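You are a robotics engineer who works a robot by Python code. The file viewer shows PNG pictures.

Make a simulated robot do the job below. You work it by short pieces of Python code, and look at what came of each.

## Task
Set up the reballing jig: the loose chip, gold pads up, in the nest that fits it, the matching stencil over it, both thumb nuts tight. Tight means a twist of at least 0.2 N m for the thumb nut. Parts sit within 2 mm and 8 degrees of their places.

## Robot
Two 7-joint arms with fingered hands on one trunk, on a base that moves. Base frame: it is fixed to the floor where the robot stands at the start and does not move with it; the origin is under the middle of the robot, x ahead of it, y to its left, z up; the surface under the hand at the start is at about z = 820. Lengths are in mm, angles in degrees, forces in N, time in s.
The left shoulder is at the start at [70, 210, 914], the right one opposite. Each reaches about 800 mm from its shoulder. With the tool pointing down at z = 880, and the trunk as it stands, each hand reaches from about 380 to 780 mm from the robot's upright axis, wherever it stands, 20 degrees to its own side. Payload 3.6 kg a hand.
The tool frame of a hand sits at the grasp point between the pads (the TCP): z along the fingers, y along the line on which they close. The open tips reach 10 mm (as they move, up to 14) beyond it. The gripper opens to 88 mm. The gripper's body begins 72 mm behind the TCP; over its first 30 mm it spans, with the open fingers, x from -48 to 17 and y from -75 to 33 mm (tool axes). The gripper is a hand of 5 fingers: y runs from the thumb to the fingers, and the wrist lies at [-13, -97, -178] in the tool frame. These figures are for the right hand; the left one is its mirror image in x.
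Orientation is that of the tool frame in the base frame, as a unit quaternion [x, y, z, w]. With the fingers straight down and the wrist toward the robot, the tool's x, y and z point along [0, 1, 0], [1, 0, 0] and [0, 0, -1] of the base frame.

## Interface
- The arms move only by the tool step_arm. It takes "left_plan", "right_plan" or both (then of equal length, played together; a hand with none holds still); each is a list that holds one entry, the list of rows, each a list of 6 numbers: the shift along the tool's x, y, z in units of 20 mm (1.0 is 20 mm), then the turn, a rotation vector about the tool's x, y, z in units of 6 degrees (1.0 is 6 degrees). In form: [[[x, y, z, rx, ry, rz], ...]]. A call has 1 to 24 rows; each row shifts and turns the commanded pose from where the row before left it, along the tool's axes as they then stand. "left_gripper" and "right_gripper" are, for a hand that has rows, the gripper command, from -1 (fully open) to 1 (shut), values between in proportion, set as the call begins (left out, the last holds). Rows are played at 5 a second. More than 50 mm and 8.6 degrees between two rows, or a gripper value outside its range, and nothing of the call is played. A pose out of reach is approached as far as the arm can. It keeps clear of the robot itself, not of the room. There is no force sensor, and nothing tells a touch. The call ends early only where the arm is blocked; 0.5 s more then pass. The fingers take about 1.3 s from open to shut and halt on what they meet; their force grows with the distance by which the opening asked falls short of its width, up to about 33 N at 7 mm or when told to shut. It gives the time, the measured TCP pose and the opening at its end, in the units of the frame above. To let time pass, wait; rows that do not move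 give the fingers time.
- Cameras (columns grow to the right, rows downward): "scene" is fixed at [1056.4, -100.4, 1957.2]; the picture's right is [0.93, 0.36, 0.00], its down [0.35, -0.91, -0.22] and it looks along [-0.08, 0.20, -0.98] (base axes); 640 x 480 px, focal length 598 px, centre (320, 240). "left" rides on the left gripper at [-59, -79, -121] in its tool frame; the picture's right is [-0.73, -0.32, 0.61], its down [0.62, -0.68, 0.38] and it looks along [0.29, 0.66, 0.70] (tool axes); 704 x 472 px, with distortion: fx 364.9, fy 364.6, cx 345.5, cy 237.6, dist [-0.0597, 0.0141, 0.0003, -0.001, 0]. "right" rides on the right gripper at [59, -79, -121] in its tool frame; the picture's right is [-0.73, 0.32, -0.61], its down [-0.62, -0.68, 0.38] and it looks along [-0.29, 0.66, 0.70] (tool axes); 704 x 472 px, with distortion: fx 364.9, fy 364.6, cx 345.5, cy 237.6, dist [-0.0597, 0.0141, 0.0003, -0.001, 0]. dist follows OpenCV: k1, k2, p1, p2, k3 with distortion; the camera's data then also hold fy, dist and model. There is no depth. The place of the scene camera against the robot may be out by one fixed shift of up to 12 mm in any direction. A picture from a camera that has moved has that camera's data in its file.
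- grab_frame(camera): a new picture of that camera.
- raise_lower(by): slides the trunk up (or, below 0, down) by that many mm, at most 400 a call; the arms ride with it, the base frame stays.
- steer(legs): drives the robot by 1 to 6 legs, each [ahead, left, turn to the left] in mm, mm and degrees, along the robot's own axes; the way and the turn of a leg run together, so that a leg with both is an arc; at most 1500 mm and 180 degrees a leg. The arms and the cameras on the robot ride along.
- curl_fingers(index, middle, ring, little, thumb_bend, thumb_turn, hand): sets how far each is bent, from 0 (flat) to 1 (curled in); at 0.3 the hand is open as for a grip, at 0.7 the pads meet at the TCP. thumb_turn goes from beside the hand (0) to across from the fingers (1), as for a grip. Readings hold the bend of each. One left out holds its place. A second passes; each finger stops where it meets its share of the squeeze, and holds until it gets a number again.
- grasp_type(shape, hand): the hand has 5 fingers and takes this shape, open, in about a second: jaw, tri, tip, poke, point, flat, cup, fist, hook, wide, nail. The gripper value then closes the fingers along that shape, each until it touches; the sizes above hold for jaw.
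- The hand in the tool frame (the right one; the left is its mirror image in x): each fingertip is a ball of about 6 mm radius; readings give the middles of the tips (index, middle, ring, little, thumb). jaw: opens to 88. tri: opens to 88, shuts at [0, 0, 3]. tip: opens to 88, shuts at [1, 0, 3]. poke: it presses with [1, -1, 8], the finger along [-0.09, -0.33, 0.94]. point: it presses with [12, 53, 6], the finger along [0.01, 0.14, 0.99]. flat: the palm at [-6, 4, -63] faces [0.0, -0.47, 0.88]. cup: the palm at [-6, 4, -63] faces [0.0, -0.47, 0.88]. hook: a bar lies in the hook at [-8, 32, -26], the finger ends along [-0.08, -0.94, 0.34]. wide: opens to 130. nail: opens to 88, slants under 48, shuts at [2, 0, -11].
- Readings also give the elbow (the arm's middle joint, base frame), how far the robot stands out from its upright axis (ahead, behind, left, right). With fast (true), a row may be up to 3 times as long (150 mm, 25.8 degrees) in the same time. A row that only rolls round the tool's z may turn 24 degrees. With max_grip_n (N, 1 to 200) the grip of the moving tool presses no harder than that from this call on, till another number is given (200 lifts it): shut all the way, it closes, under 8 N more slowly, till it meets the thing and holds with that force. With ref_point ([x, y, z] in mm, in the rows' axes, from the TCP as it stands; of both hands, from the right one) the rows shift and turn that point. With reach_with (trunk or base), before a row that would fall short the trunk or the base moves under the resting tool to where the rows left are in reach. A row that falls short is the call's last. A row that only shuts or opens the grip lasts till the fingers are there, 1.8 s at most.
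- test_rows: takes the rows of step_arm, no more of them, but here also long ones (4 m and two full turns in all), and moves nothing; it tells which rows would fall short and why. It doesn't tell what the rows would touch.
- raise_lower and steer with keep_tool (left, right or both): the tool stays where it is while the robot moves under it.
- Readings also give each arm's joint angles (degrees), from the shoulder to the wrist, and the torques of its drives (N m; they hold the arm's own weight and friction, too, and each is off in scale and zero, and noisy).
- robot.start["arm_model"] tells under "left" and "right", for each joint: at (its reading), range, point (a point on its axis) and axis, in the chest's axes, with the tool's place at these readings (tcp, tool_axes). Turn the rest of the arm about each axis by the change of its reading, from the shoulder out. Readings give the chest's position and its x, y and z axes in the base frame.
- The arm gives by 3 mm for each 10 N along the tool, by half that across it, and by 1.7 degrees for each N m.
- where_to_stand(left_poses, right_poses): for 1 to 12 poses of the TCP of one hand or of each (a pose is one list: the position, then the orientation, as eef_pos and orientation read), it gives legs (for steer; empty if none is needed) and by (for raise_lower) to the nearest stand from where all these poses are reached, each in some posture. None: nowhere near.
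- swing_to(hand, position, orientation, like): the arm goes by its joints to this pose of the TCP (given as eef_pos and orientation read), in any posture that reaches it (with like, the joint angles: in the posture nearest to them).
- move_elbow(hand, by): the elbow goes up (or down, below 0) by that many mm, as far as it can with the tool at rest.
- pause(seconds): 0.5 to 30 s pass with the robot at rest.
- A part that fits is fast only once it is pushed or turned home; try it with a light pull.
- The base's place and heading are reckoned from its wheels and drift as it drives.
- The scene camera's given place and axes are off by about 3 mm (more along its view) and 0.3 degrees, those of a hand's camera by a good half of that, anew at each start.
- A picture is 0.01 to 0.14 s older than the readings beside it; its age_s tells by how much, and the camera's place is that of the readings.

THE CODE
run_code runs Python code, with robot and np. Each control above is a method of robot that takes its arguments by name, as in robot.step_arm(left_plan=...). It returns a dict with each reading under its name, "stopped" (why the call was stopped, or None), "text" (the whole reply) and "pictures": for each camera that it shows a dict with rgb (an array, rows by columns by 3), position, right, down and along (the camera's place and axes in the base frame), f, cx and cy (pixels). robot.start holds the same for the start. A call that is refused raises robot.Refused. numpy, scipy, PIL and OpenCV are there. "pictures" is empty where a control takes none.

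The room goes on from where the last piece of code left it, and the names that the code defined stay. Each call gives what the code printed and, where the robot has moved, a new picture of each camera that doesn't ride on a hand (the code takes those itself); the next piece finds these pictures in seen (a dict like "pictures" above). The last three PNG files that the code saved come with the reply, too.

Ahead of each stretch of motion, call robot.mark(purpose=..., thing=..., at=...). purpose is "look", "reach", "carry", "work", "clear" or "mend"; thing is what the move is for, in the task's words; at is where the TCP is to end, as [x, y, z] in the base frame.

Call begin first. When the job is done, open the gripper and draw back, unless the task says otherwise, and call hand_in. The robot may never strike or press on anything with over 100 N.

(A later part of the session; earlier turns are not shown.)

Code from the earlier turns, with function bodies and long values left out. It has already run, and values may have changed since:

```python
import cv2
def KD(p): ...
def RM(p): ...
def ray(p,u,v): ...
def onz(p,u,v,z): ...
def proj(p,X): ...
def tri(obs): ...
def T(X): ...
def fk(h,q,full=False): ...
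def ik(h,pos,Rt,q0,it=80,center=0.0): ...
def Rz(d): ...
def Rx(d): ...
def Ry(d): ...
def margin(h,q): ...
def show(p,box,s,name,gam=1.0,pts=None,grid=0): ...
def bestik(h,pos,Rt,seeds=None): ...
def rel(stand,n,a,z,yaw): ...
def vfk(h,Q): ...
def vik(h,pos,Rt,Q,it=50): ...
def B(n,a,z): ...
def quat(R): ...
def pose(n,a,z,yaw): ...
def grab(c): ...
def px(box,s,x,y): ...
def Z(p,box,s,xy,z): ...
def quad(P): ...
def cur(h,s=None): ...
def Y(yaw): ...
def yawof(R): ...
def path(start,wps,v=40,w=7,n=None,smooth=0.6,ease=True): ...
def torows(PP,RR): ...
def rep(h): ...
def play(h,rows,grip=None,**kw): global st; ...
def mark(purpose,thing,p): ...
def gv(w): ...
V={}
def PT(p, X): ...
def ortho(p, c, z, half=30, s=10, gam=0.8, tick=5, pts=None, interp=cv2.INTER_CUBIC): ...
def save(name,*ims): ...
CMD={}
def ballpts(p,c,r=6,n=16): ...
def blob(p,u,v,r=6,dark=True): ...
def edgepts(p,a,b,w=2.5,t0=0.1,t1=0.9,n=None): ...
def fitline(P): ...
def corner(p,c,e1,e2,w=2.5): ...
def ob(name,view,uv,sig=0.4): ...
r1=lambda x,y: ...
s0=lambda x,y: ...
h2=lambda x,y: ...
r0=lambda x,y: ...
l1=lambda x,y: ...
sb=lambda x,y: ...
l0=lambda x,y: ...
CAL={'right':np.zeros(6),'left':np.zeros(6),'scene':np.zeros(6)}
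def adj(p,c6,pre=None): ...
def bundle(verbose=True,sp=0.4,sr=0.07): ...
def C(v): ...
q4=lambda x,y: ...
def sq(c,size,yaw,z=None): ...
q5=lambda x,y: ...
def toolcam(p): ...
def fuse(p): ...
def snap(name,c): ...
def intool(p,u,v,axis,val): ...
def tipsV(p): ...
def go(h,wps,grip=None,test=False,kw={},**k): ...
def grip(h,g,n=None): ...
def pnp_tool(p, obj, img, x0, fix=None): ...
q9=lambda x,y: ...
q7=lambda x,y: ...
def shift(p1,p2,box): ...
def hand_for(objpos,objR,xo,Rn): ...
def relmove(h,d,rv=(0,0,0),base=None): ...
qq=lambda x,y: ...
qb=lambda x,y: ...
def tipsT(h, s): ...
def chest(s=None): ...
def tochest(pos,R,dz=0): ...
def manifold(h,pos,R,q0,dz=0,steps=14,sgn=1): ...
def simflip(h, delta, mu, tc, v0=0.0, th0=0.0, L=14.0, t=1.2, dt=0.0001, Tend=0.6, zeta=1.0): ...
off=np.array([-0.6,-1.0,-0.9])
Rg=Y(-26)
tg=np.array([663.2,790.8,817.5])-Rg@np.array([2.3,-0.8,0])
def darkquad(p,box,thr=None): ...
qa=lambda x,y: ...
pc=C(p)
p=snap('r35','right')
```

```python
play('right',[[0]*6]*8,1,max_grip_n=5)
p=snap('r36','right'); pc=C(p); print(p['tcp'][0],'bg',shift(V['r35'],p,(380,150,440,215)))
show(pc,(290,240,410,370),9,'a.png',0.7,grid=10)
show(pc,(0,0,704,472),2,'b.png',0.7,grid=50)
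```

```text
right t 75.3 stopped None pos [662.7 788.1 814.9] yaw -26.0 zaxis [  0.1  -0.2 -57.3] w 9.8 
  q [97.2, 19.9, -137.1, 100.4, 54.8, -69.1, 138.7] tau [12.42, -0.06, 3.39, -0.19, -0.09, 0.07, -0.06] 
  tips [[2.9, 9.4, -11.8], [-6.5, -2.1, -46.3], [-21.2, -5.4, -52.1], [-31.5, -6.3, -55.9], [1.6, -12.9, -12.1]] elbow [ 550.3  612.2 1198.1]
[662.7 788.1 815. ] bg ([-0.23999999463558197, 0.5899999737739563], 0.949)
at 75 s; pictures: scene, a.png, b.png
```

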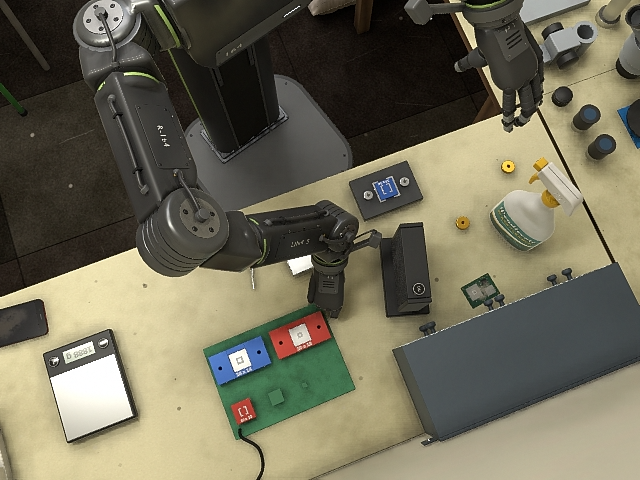

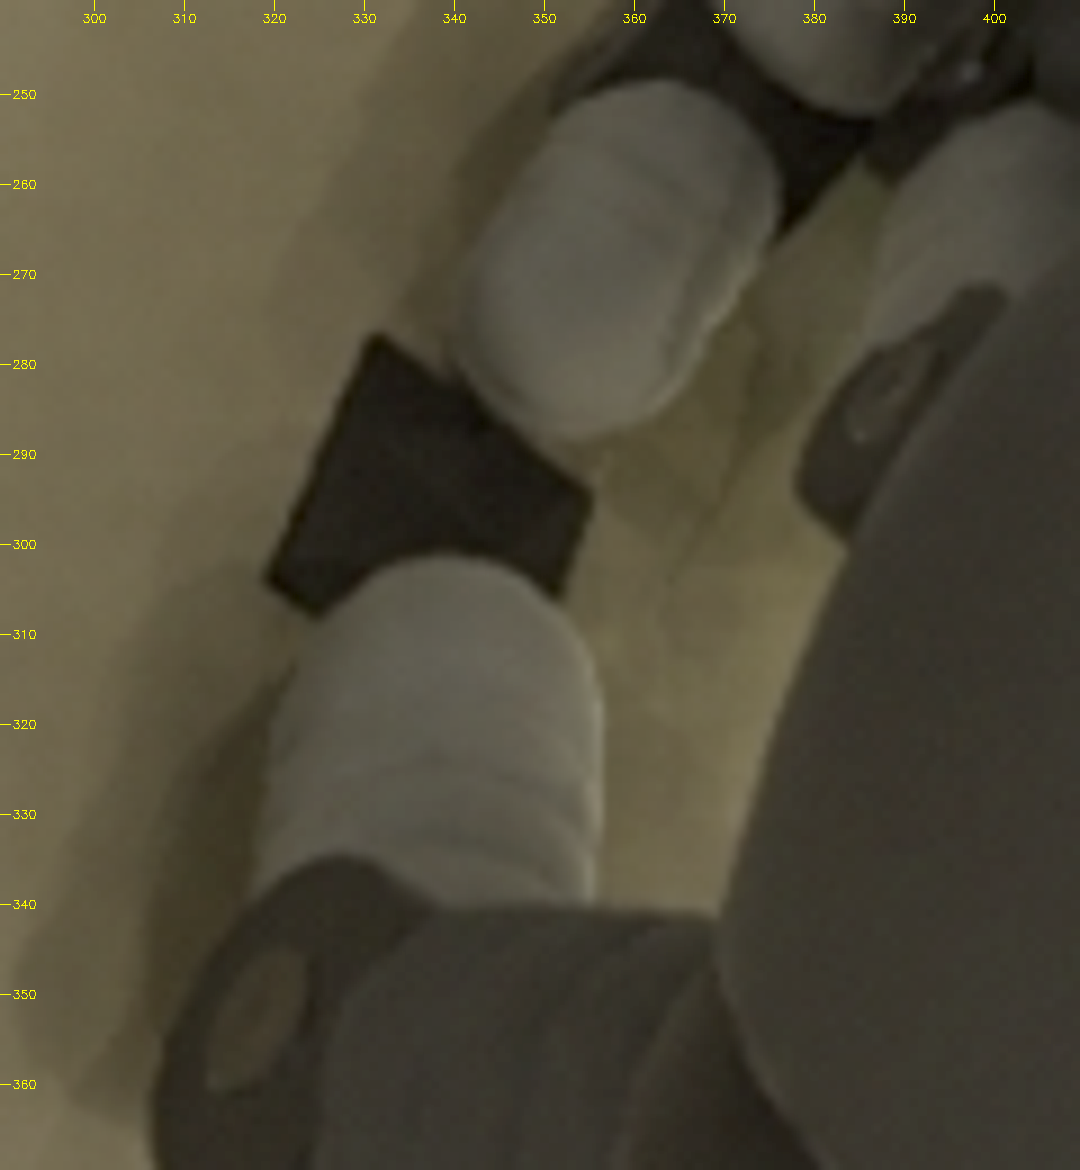

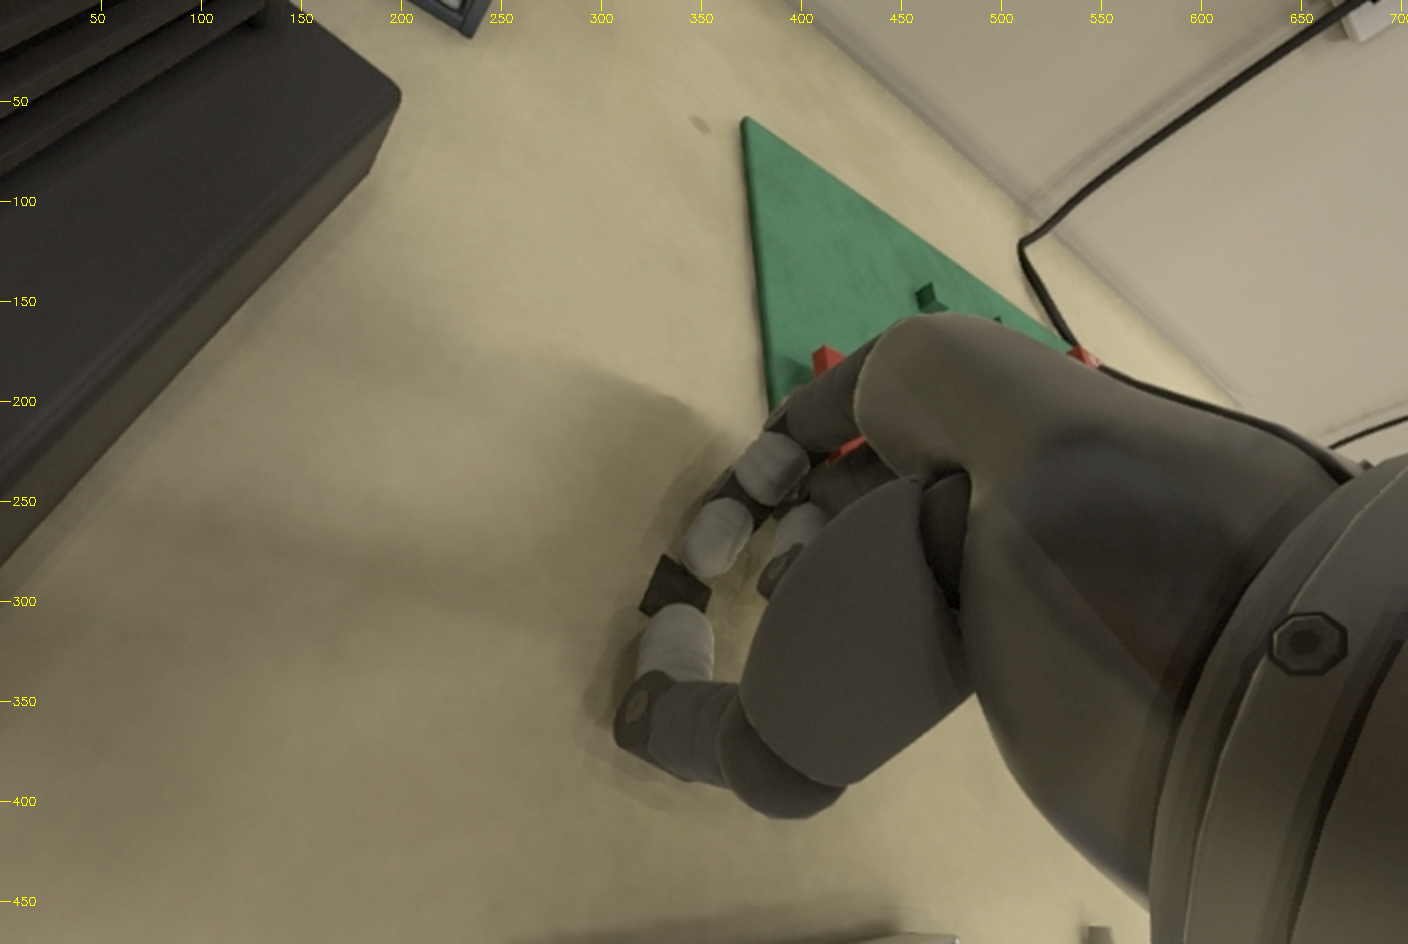

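```python
c,R=CMD['right']
go('right',[(c+[0,0,8],R)],v=4,kw={'max_grip_n':2.5})
p=snap('r37','right')
st=robot.pause(seconds=1.5); rep('right')
p2=snap('r38','right')
for a_,b_ in (('r36','r37'),('r37','r38')):
    print(a_,b_,'chip left',shift(V[a_],V[b_],(314,272,337,303)),'chip right',shift(V[a_],V[b_],(346,290,360,303)),'idx',shift(V[a_],V[b_],(340,245,380,278)),'thumb',shift(V[a_],V[b_],(303,325,358,368)))
save('a.png',*[show(C(v),(305,255,375,335),7,None,0.7,grid=10) for v in ('r36','r37','r38')])
```

```text
right t 76.6 stopped None pos [663.2 788.6 822.4] yaw -26.0 zaxis [  0.   -0.2 -57.3] w 8.9 
  q [98.1, 20.3, -136.7, 101.3, 55.4, -69.7, 138.3] tau [14.46, 0.72, 3.87, -0.45, -0.28, -0.37, 0.03] 
  tips [[2.9, 9.4, -11.8], [-6.8, -2.6, -44.8], [-21.5, -4.9, -50.7], [-30.3, -6.0, -55.6], [1.6, -14.0, -10.6]] elbow [ 549.5  610.5 1205. ]
  cmd [664.2 789.5 822.3] err [-1.1 -0.8  0.1]
right t 78.1 stopped None pos [663.2 788.6 822.5] yaw -26.0 zaxis [  0.   -0.2 -57.3] w 8.9 
  q [98.1, 20.3, -136.7, 101.3, 55.4, -69.7, 138.3] tau [14.13, 0.24, 3.77, -0.63, -0.29, -0.29, 0.02] 
  tips [[2.9, 9.4, -11.8], [-6.5, -2.8, -44.1], [-20.9, -5.0, -50.4], [-31.2, -5.5, -54.6], [1.6, -14.0, -10.6]] elbow [ 549.5  610.5 1205. ]
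r36 r37 chip left ([-0.1599999964237213, 1.3799999952316284], 0.965) chip right ([-0.44999998807907104, 1.149999976158142], 0.993) idx ([0.5199999809265137, 1.7999999523162842], 0.899) thumb ([1.1299999952316284, 0.6299999952316284], 0.925)
r37 r38 chip left ([0.009999999776482582, 0.0], 1.0) chip right ([-0.07999999821186066, 0.05999999865889549], 0.999) idx ([-0.07999999821186066, -0.019999999552965164], 0.999) thumb ([0.009999999776482582, 0.019999999552965164], 0.999)
at 78 s; pictures: scene, a.png
```

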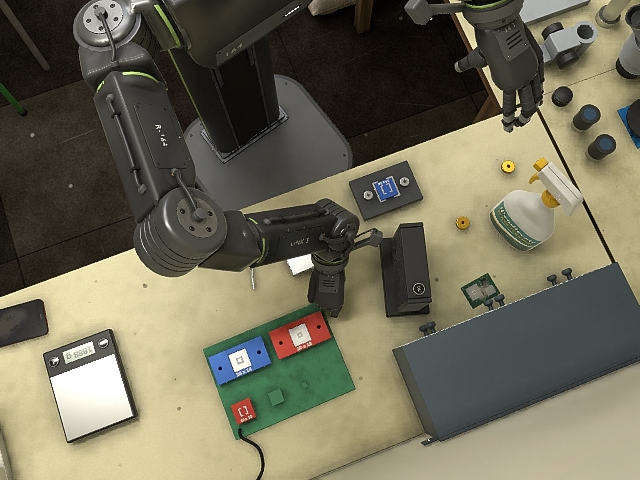

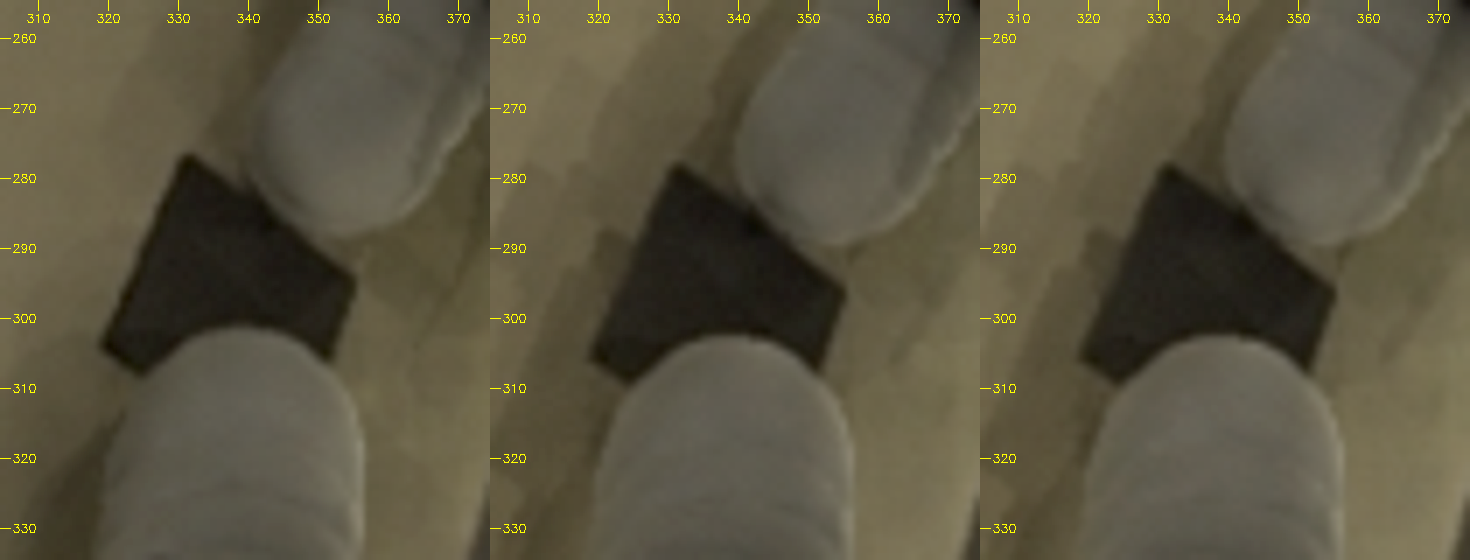

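```python
Rg=Y(-0.7); tg=np.array([512,898.5,837.5])-Rg@np.array([2.5,-1.5,0])
mark('mend','the loose chip',tg)
go('right',[((652,835,834),Y(-18)),((560,866,842),Y(-5)),(tg+[2,-6,3],Rg,18),(tg+[0.5,0.5,0.5],Rg,8)],v=24,w=4,smooth=0.7)
p=snap('r39','right'); pc=C(p); print(p['tcp'][0])
show(pc,(0,0,704,472),2,'b.png',0.6,grid=50)
show(pc,(280,230,410,370),8,'a.png',0.5,grid=10)
```

```text
right t 80.9 stopped None pos [512.2 897.  834.9] yaw -0.6 zaxis [ -0.2  -0.2 -57.3] w 8.9 
  q [98.1, 3.4, -131.4, 118.1, 49.5, -78.6, 144.5] tau [12.8, 0.46, 3.56, 0.3, -0.34, -0.32, -0.02] 
  tips [[2.9, 9.4, -11.8], [-6.5, -2.8, -44.1], [-20.9, -5.0, -50.4], [-29.6, -6.3, -55.0], [1.6, -14.0, -10.6]] elbow [ 538.4  701.9 1204.9]
  cmd [514.  896.5 838. ] err [-1.7  0.5 -3.1]
[511.7 896.  835.4]
at 81 s; pictures: scene, b.png, a.png
```

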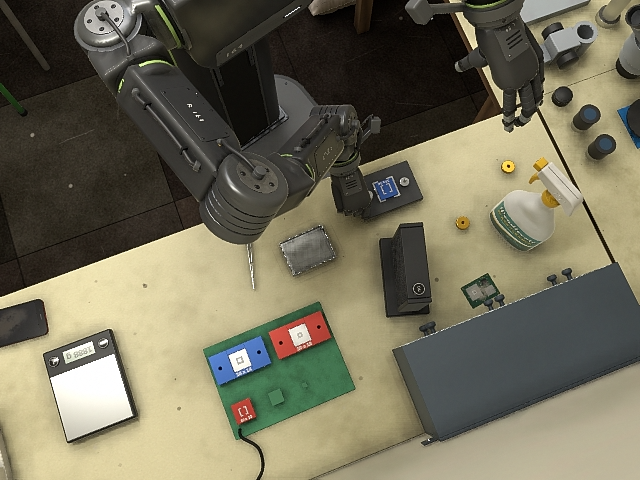

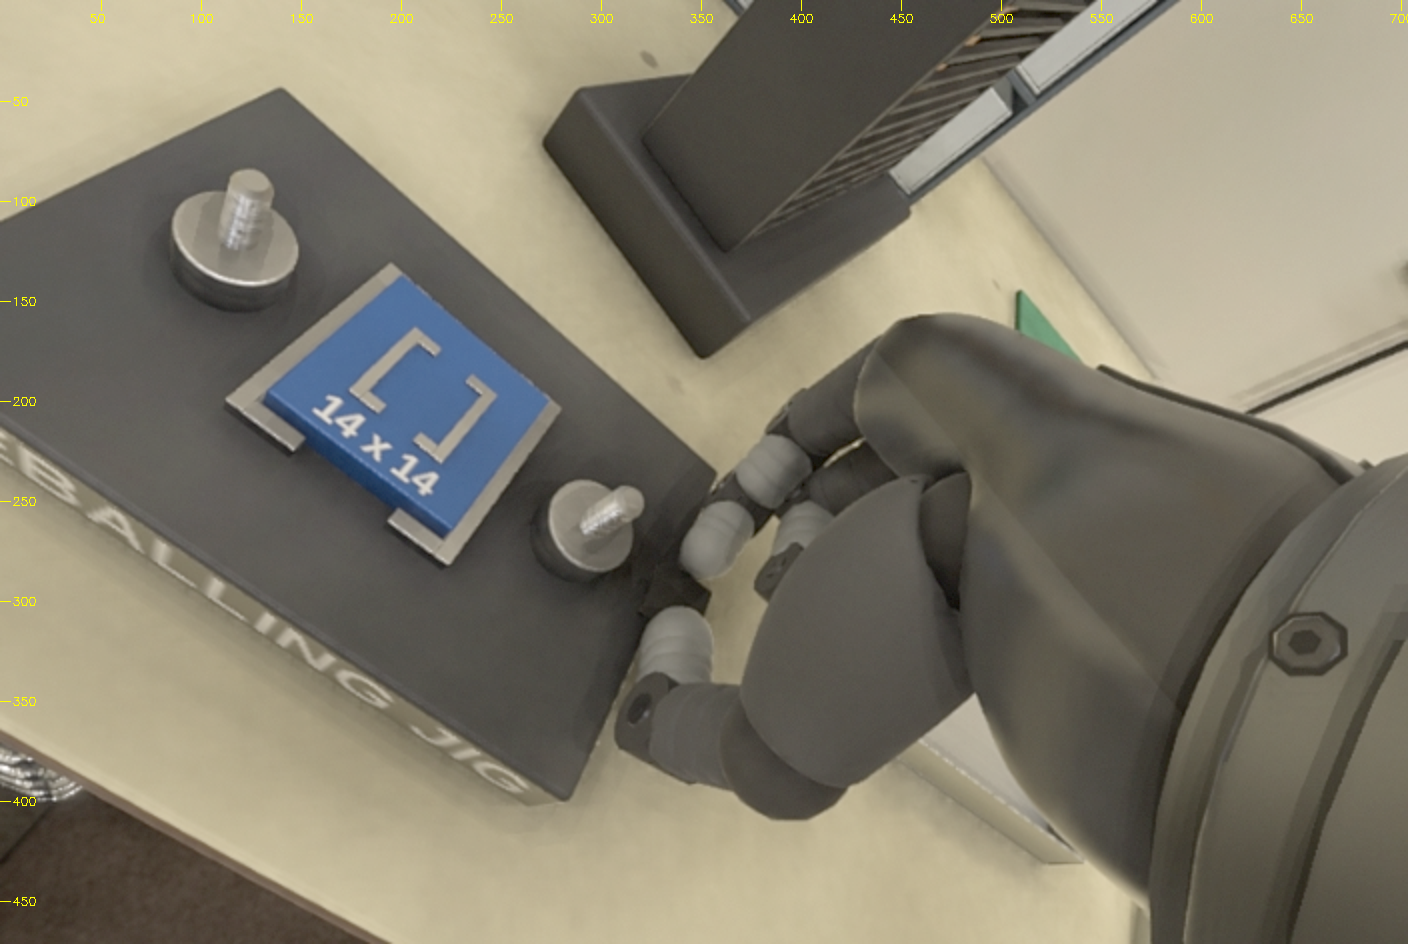

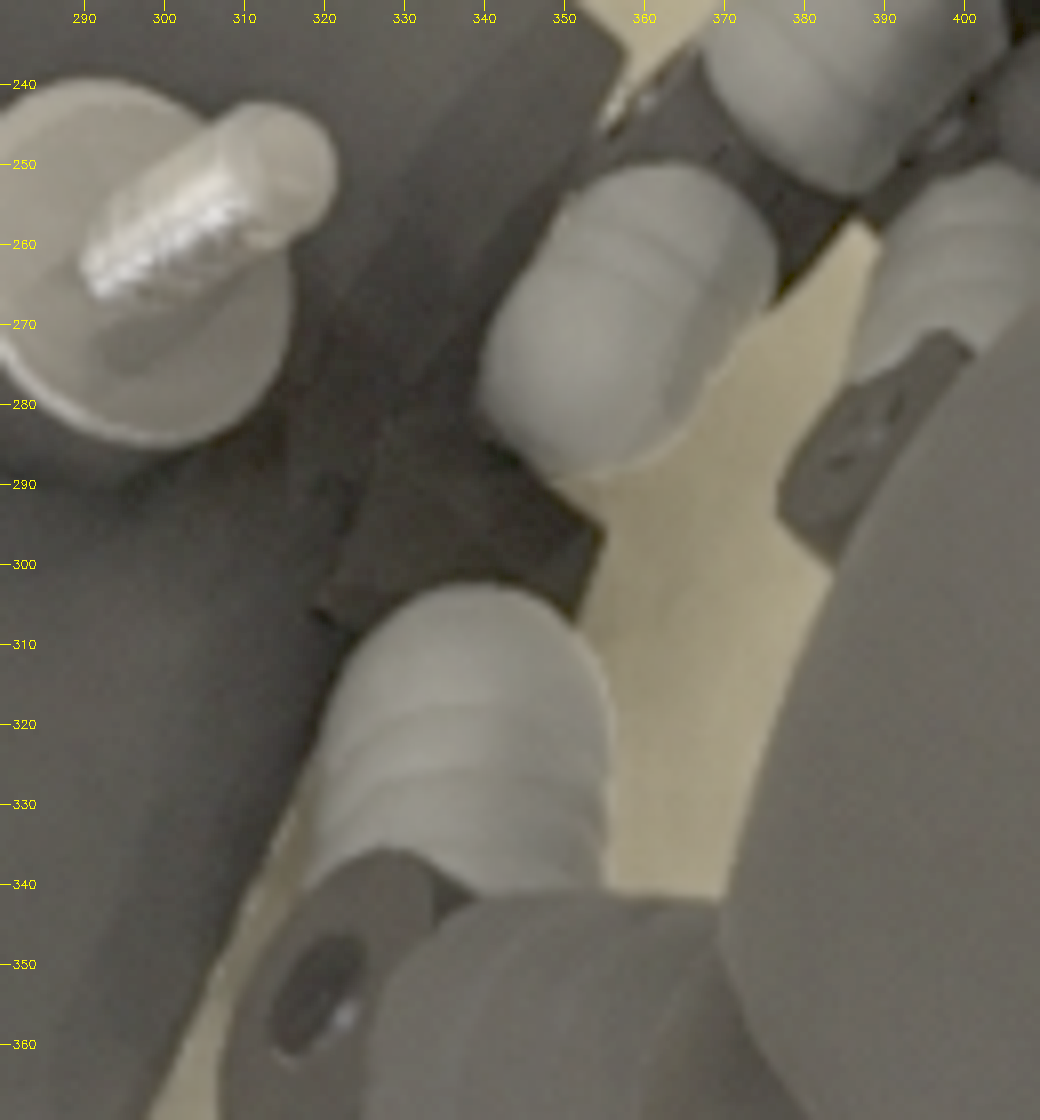

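```python
p=V['r39']; qa=lambda x,y:px((280,230),8,x,y)
show(C(p),(70,70,300,295),6,'a.png',0.7,grid=10)
ob('jFL','r39',corner(p,h2(282,86),h2(420,208),h2(120,163)))
ob('jFR','r39',h2(717,472),.6);ob('jNR','r39',h2(568,798),.7)
ob('bFLo','r39',h2(391,262),.5);ob('bNLo','r39',h2(225,400),.5);ob('bNRo','r39',h2(447,565),.5)
ob('stL','r39',h2(250,184),.6);ob('stR','r39',qa(277,165),.5);ob('colL','r39',h2(235,238),.6)
ob('rFL','r39',h2(416,327),.5);ob('rNL','r39',h2(349,391),.5)
ob('spot3','r39',blob(p,*h2(649,59),r=7),.6)
XX,CS=bundle(False); print(CAL['right'].round(2).tolist(),{k:XX[k] for k in ('jFL','jFR','jNR','bFLo','bNLo','bNRo','stL','stR','colL','rFL','rNL')})
pc=C(p); E=edgepts(p,qa(312,770),qa(150,1115),w=2.5,t0=.05,t1=.95)
for z in (-4,-3,-2): print(z,np.array([intool(pc,*e,2,z)[:2] for e in (E[0],E[len(E)//2],E[-1],qa(621,48))]).round(1).tolist())
print('chip',[intool(pc,*qa(*c),2,-5.6)[:2] for c in [(607,527),(314,607)]])
```

```text
[-1.26, 1.04, -2.45, -0.23, 0.03, -0.06] {'jFL': array([ 550.9, 1022.3,  838.1]), 'jFR': array([548.7, 899.8, 837.8]), 'jNR': array([466.7, 900.7, 836.6]), 'bFLo': array([530.3, 982.5, 842. ]), 'bNLo': array([487.7, 983.4, 841.3]), 'bNRo': array([486.4, 940.9, 842.5]), 'stL': array([509.4, 999.8, 859.7]), 'stR': array([507.9, 923.6, 859.7]), 'colL': array([508.8, 999.7, 846.9]), 'rFL': array([518.7, 970.5, 845.9]), 'rNL': array([500. , 970.9, 845.4])}
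-4 [[5.1, -17.1], [5.1, -25.8], [5.2, -33.8], [5.4, 34.9]]
-3 [[4.7, -16.6], [4.6, -25.3], [4.7, -33.4], [5.0, 35.8]]
-2 [[4.2, -16.0], [4.1, -24.8], [4.2, -33.0], [4.5, 36.8]]
chip [array([-4.6,  5.3]), array([ 9. , -9.7])]
at 81 s; pictures: a.png
```

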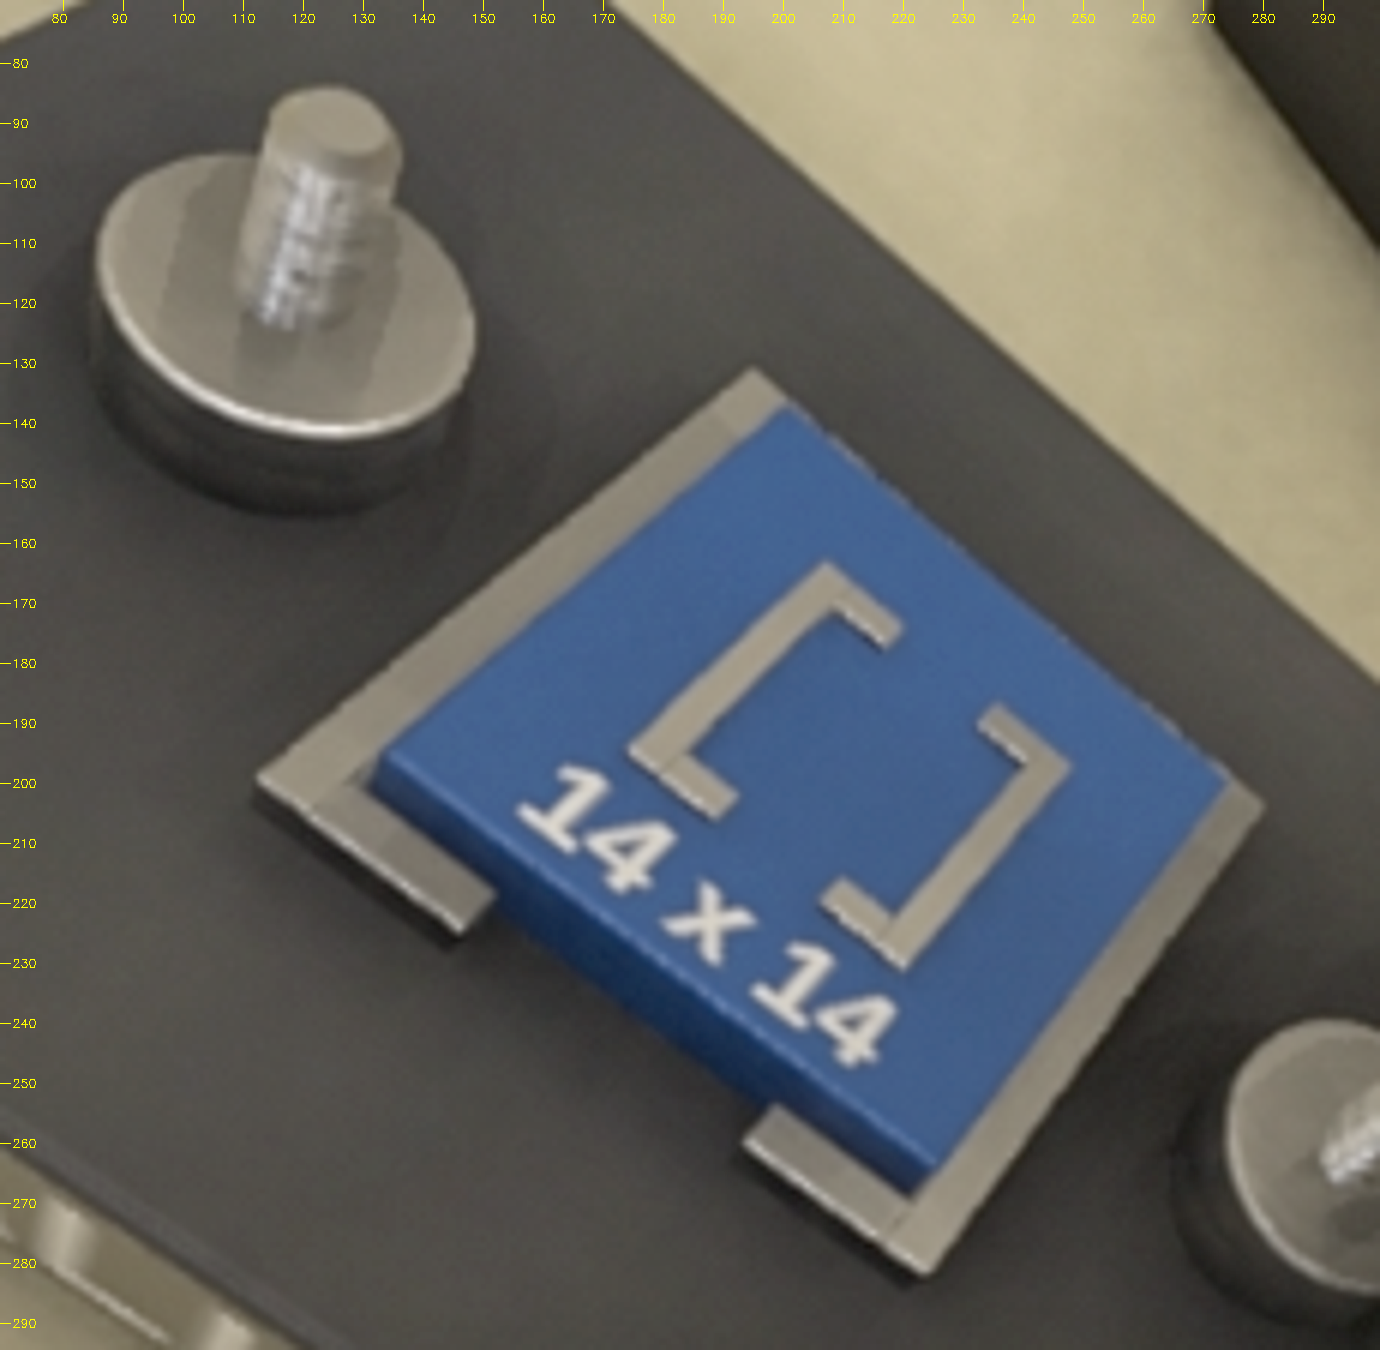

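```python
go('right',[relmove('right',(0.6,0,1.1))],v=3)
p=snap('r40','right')
play('right',[[0]*6]*3,gv(30))
p=snap('r41','right'); pc=C(p); print(p['tcp'][0])
save('a.png',show(C('r40'),(270,240,400,370),6,None,0.6,grid=10),show(pc,(270,240,400,370),6,None,0.6,grid=10))
```

```text
right t 81.4 stopped None pos [511.8 897.2 834.5] yaw -0.6 zaxis [ -0.1  -0.2 -57.3] w 8.9 
  q [98.0, 3.3, -131.4, 118.1, 49.4, -78.7, 144.5] tau [11.73, 0.38, 3.87, 0.13, -0.32, -0.43, 0.07] 
  tips [[2.9, 9.4, -11.8], [-6.5, -2.8, -44.1], [-20.9, -5.0, -50.4], [-29.6, -6.3, -55.0], [1.6, -14.0, -10.6]] elbow [ 538.4  701.9 1204.9]
  cmd [514.  897.1 836.9] err [-2.2  0.2 -2.4]
right t 83.0 stopped None pos [511.9 897.3 835.3] yaw -0.6 zaxis [ -0.1  -0.2 -57.3] w 29.9 
  q [98.0, 3.3, -131.4, 118.1, 49.4, -78.7, 144.5] tau [12.18, 0.85, 3.85, 0.35, -0.27, -0.38, -0.03] 
  tips [[1.2, 20.7, -9.6], [-8.5, -3.0, -39.3], [-21.3, -5.1, -47.1], [-31.2, -7.2, -51.4], [1.2, -22.2, -11.9]] elbow [ 536.5  699.7 1206.1]
[511.  896.5 835.4]
at 83 s; pictures: scene, a.png
```

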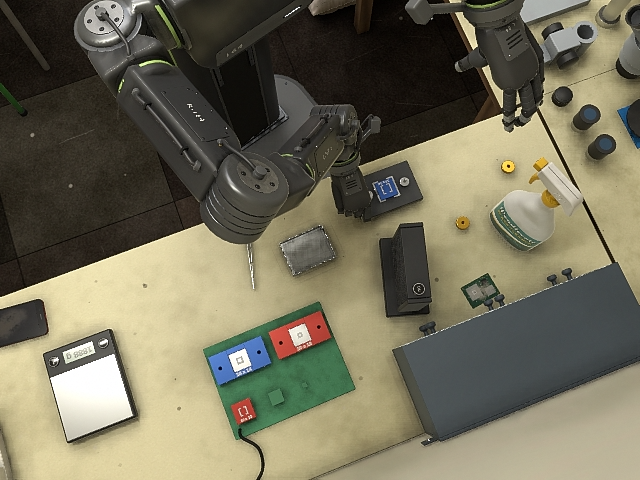

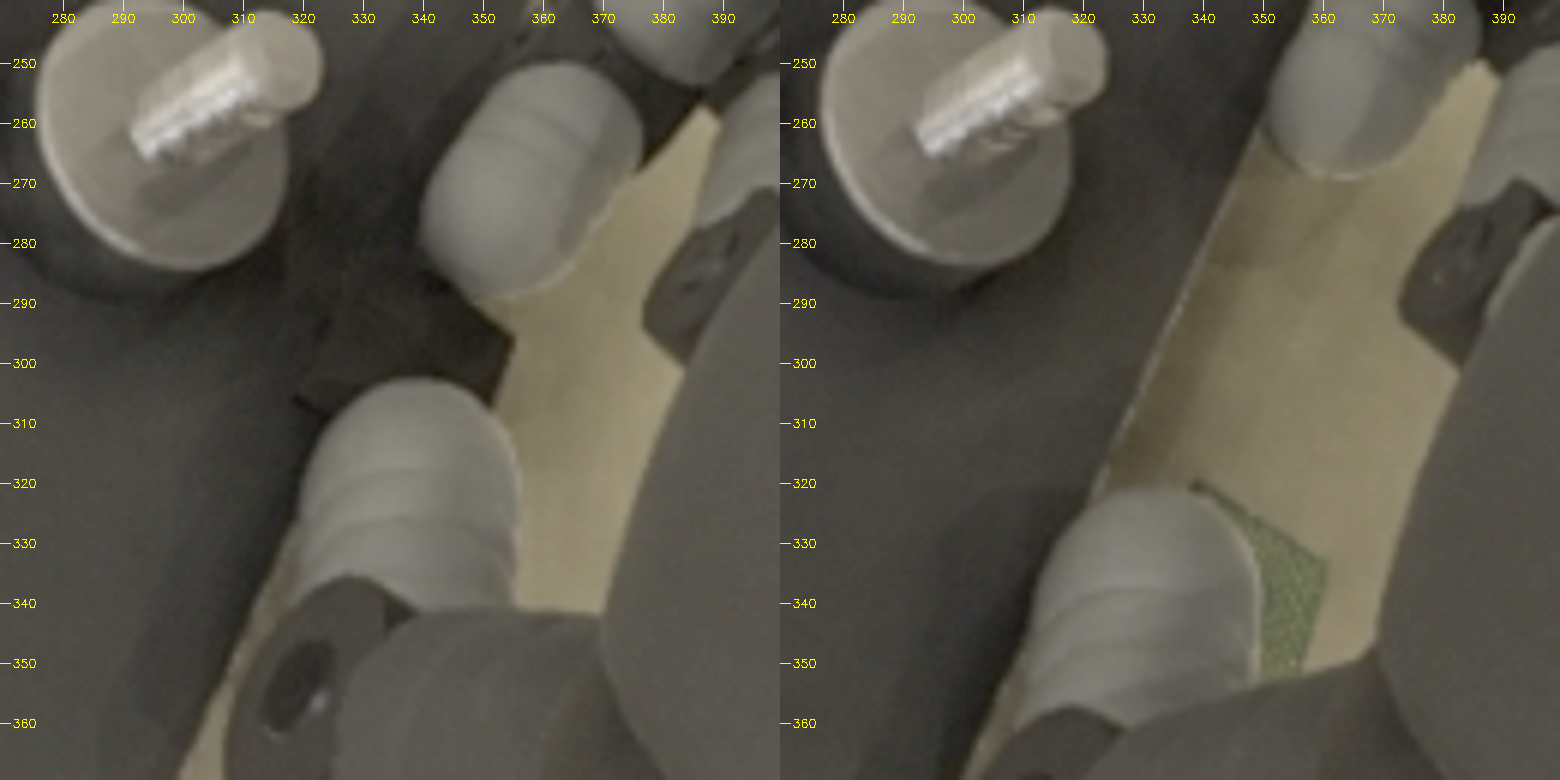

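```python
pc=C('r41'); P=Z(pc,(270,240),6,[(410,480),(548,565),(520,676)],821.4); print(P,np.linalg.norm(P[0]-P[1]),np.degrees(np.arctan2(*(P[1]-P[2])[1::-1])),np.degrees(np.arctan2(*(P[0]-P[1])[1::-1]))-90)
yw=np.degrees(np.arctan2(*(P[0]-P[1])[1::-1]))-90
cc=(P[0]+P[1])/2-Rz(yw)@np.array([7,0,0]); print(cc)
mark('reach','the loose chip',cc)
Rg=Y(yw); tg=cc-Rg@np.array([2.6,-1.2,0]); off=V['r41']['tcp'][0]-CMD['right'][0]; print(off); off=np.array([-1.8,-0.3,-1.8])
go('right',[(np.r_[tg[:2],836]-off,Rg,8),(np.r_[tg[:2],828]-off,Rg,6)],grip=gv(24))
p=snap('r42','right'); pc=C(p); print(p['tcp'][0])
show(pc,(280,240,410,370),8,'a.png',0.7,grid=10)
save('b.png',ortho(pc,cc,821.4,half=14,s=28,gam=.8,tick=2))
```

```text
[[513.4 885.  821.4]
 [514.8 870.4 821.4]
 [505.2 869.6 821.4]] 14.635155217741065 5.114812867063312 5.215286983131705
[507.1 877.1 821.4]
[-3.  -0.6 -1.5]
right t 84.7 stopped None pos [510.7 874.6 831.1] yaw 5.5 zaxis [ -0.2  -0.3 -57.3] w 24.6 
  q [99.4, 6.5, -135.4, 122.9, 42.9, -75.7, 143.5] tau [11.41, 0.46, 3.29, 0.35, -0.33, -0.41, 0.01] 
  tips [[1.9, 18.7, -11.5], [-8.5, -3.0, -39.3], [-20.5, -6.0, -45.2], [-31.2, -7.2, -51.4], [1.7, -18.0, -11.8]] elbow [ 542.2  685.6 1210.8]
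  cmd [510.4 874.9 829.8] err [ 0.3 -0.3  1.3]
[510.3 874.3 830.7]
at 85 s; pictures: scene, a.png, b.png
```

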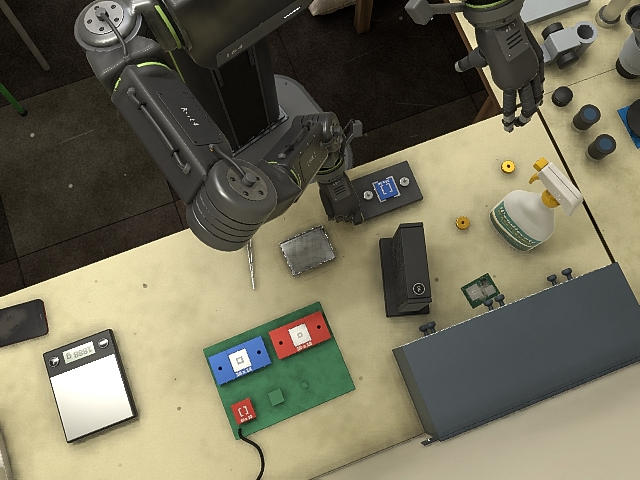

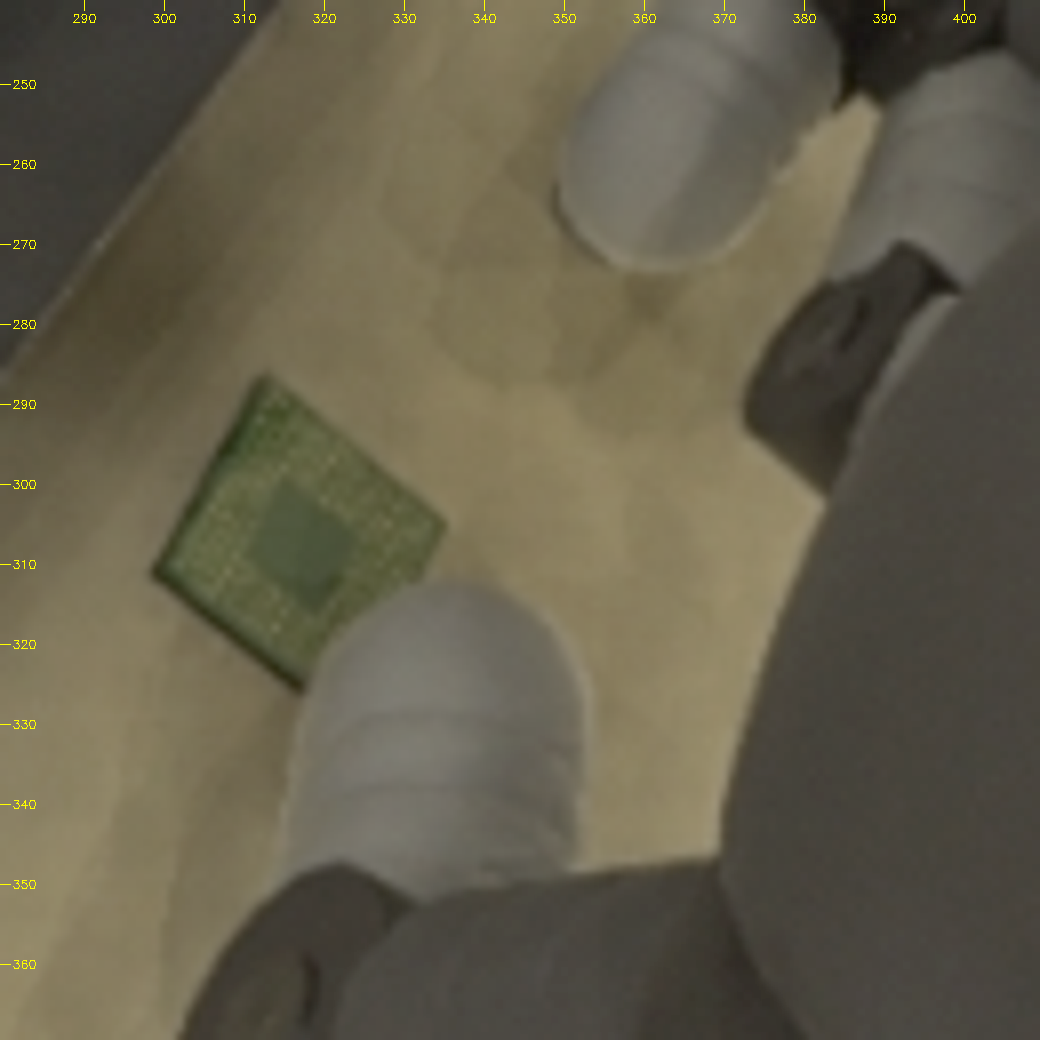

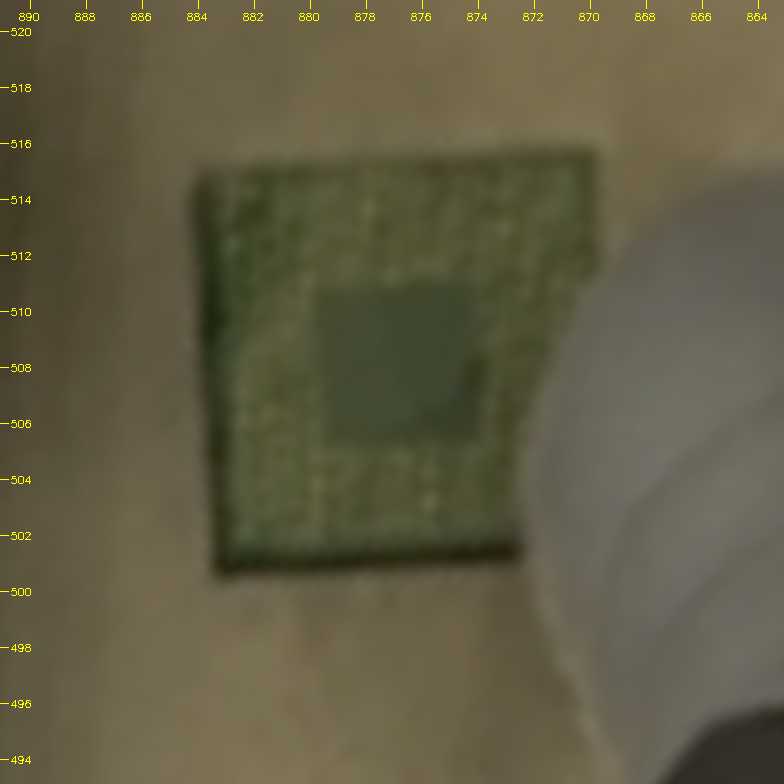

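```python
c,R=CMD['right']; d=np.array([-1.0,-0.1,0])
go('right',[(c+d+[0,0,-7],Y(2.8),6),(c+d+[0,0,-15],Y(2.8),4)])
p=snap('r43','right'); pc=C(p); print(p['tcp'][0])
save('a.png',show(C('r35'),(300,250,390,340),8,None,0.7,grid=10),show(pc,(300,250,390,340),8,None,0.7,grid=10))
```

```text
right t 86.4 stopped None pos [509.  875.4 816.3] yaw 2.7 zaxis [ -0.2   0.2 -57.3] w 24.6 
  q [96.4, 5.7, -135.7, 120.9, 42.2, -77.2, 145.8] tau [11.03, 0.91, 2.85, 1.34, 0.2, -0.07, -0.1] 
  tips [[1.9, 18.7, -11.5], [-8.3, -3.1, -40.6], [-20.5, -6.0, -45.2], [-31.2, -7.2, -51.4], [1.7, -18.0, -11.8]] elbow [ 541.9  685.7 1194.1]
  cmd [509.4 874.8 814.8] err [-0.4  0.6  1.5]
[508.4 874.4 815.3]
at 86 s; pictures: scene, a.png
```

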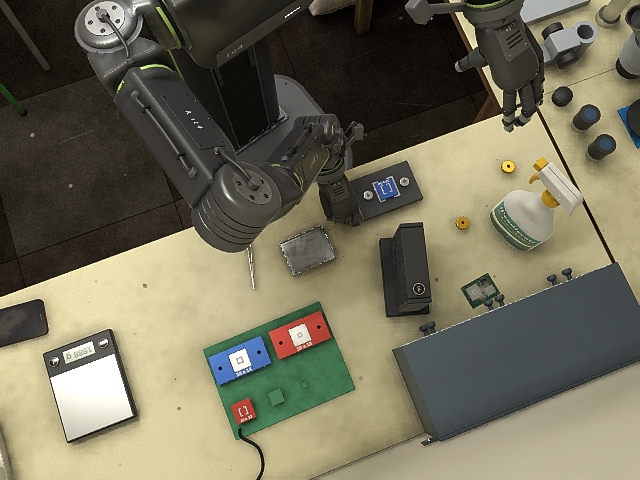

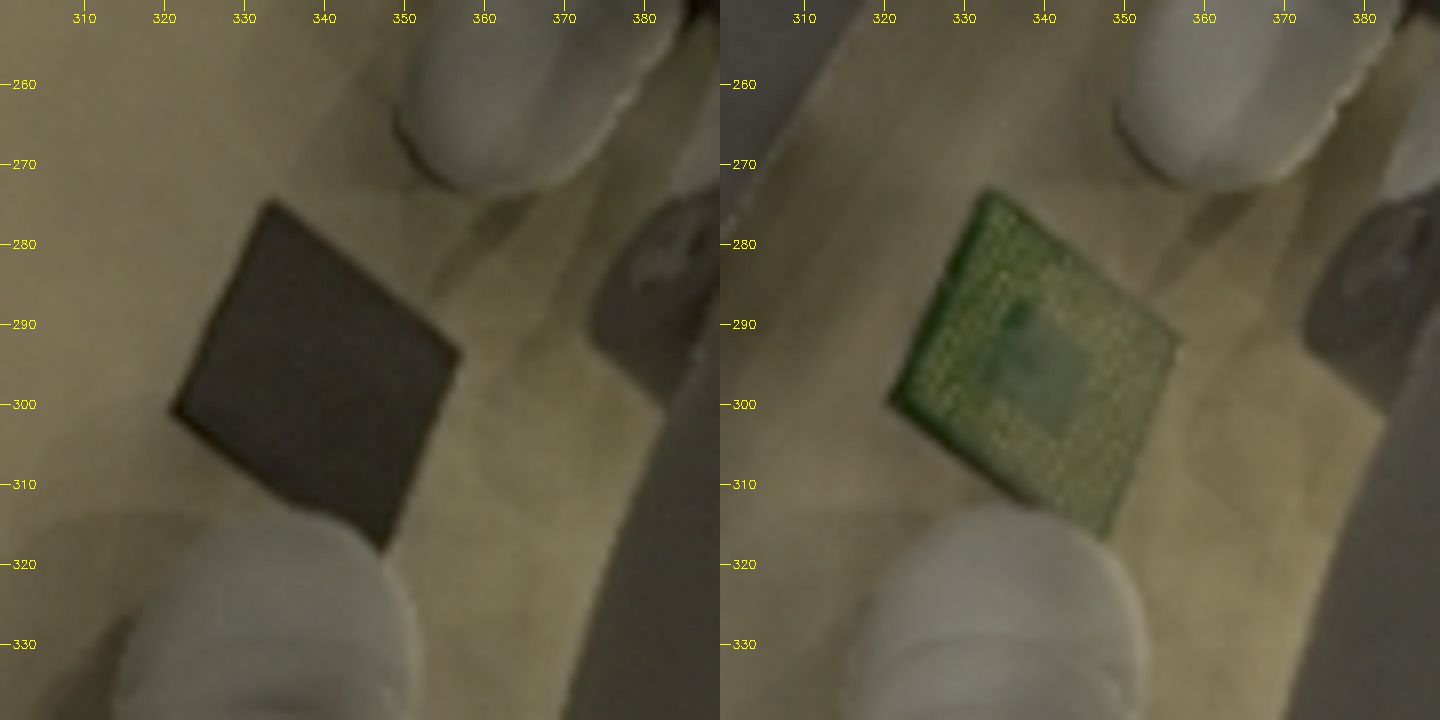

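```python
play('right',[[0]*6]*8,1,max_grip_n=5)
p=snap('r44','right')
if 7.5<st['right_gripper_width']<11.5:
    mark('carry','the loose chip',(511,958,841))
    c,R=CMD['right']
    go('right',[(c+[0,0,9],R)],v=4,kw={'max_grip_n':2.5})
p=snap('r45','right')
save('a.png',*[show(C(v),(305,255,375,335),7,None,0.7,grid=10) for v in ('r44','r45')],show(C('r38'),(305,255,375,335),7,None,0.7,grid=10))
```

```text
right t 88.3 stopped None pos [509.1 874.9 816.3] yaw 2.7 zaxis [ -0.2   0.2 -57.3] w 9.8 
  q [96.4, 5.8, -135.7, 120.9, 42.2, -77.2, 145.8] tau [10.72, 0.35, 3.23, 1.01, -0.05, 0.06, -0.04] 
  tips [[2.8, 9.3, -10.8], [-6.8, -2.7, -46.0], [-20.8, -6.0, -52.0], [-30.3, -5.9, -56.4], [2.3, -13.1, -12.2]] elbow [ 541.9  685.7 1194.1]
right t 89.7 stopped None pos [507.7 874.4 823.1] yaw 2.7 zaxis [ -0.2   0.1 -57.3] w 8.7 
  q [97.4, 6.3, -134.8, 122.0, 43.2, -77.6, 145.3] tau [12.3, 0.96, 3.63, 0.76, -0.24, -0.27, -0.05] 
  tips [[3.5, 8.9, -10.5], [-6.8, -3.5, -45.3], [-21.6, -5.1, -50.5], [-30.7, -5.9, -56.3], [1.2, -13.0, -10.8]] elbow [ 543.3  685.6 1198.9]
  cmd [509.4 874.8 823.8] err [-1.7 -0.4 -0.7]
at 90 s; pictures: scene, a.png
```

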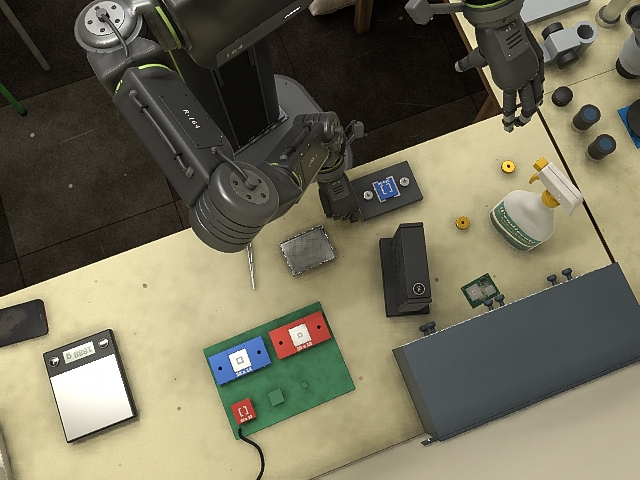

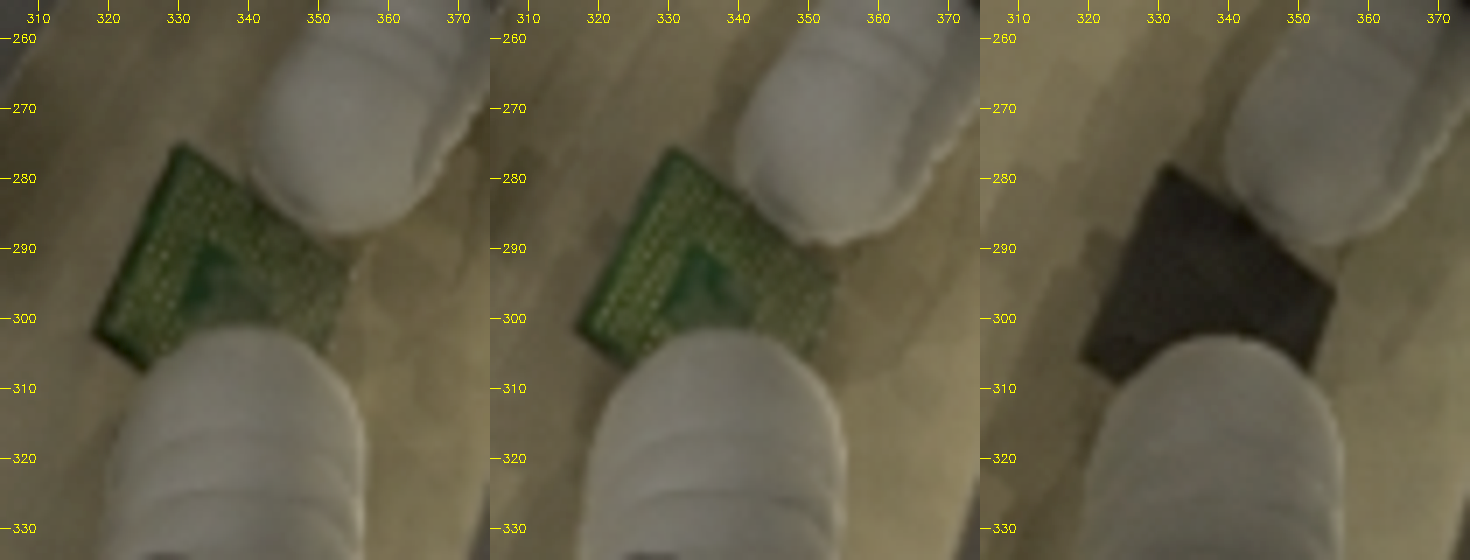

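```python
c,R=CMD['right']; Rg=Y(-1)
tg=np.array([509.6,961.2,848])-Rg@np.array([3.3,-1.5,0])
go('right',[(c+[0,3,38],R,14),((511,925,870),Y(0),20),(tg+[0.8,-3,17],Rg,18),(tg+[0.8,0,0.5],Rg,8)],smooth=0.6)
p=snap('r46','right'); pc=C(p); print(p['tcp'][0])
show(pc,(290,250,390,350),11,'a.png',0.6,grid=10)
show(pc,(0,0,704,472),2,'b.png',0.6,grid=50)
```

```text
right t 92.6 stopped None pos [510.  957.8 847.4] yaw -0.9 zaxis [ -0.3  -0.  -57.3] w 8.6 
  q [95.7, -3.1, -124.6, 107.6, 55.2, -80.5, 138.4] tau [12.85, 1.24, 4.49, -0.12, -0.31, -0.26, -0.03] 
  tips [[3.5, 8.9, -10.5], [-7.3, -3.2, -43.9], [-21.6, -5.1, -50.5], [-30.7, -5.9, -56.3], [1.2, -13.0, -10.8]] elbow [ 523.4  735.1 1192.3]
  cmd [511.8 957.9 848.5] err [-1.9 -0.1 -1.1]
[509.8 958.3 848.4]
at 93 s; pictures: scene, a.png, b.png
```

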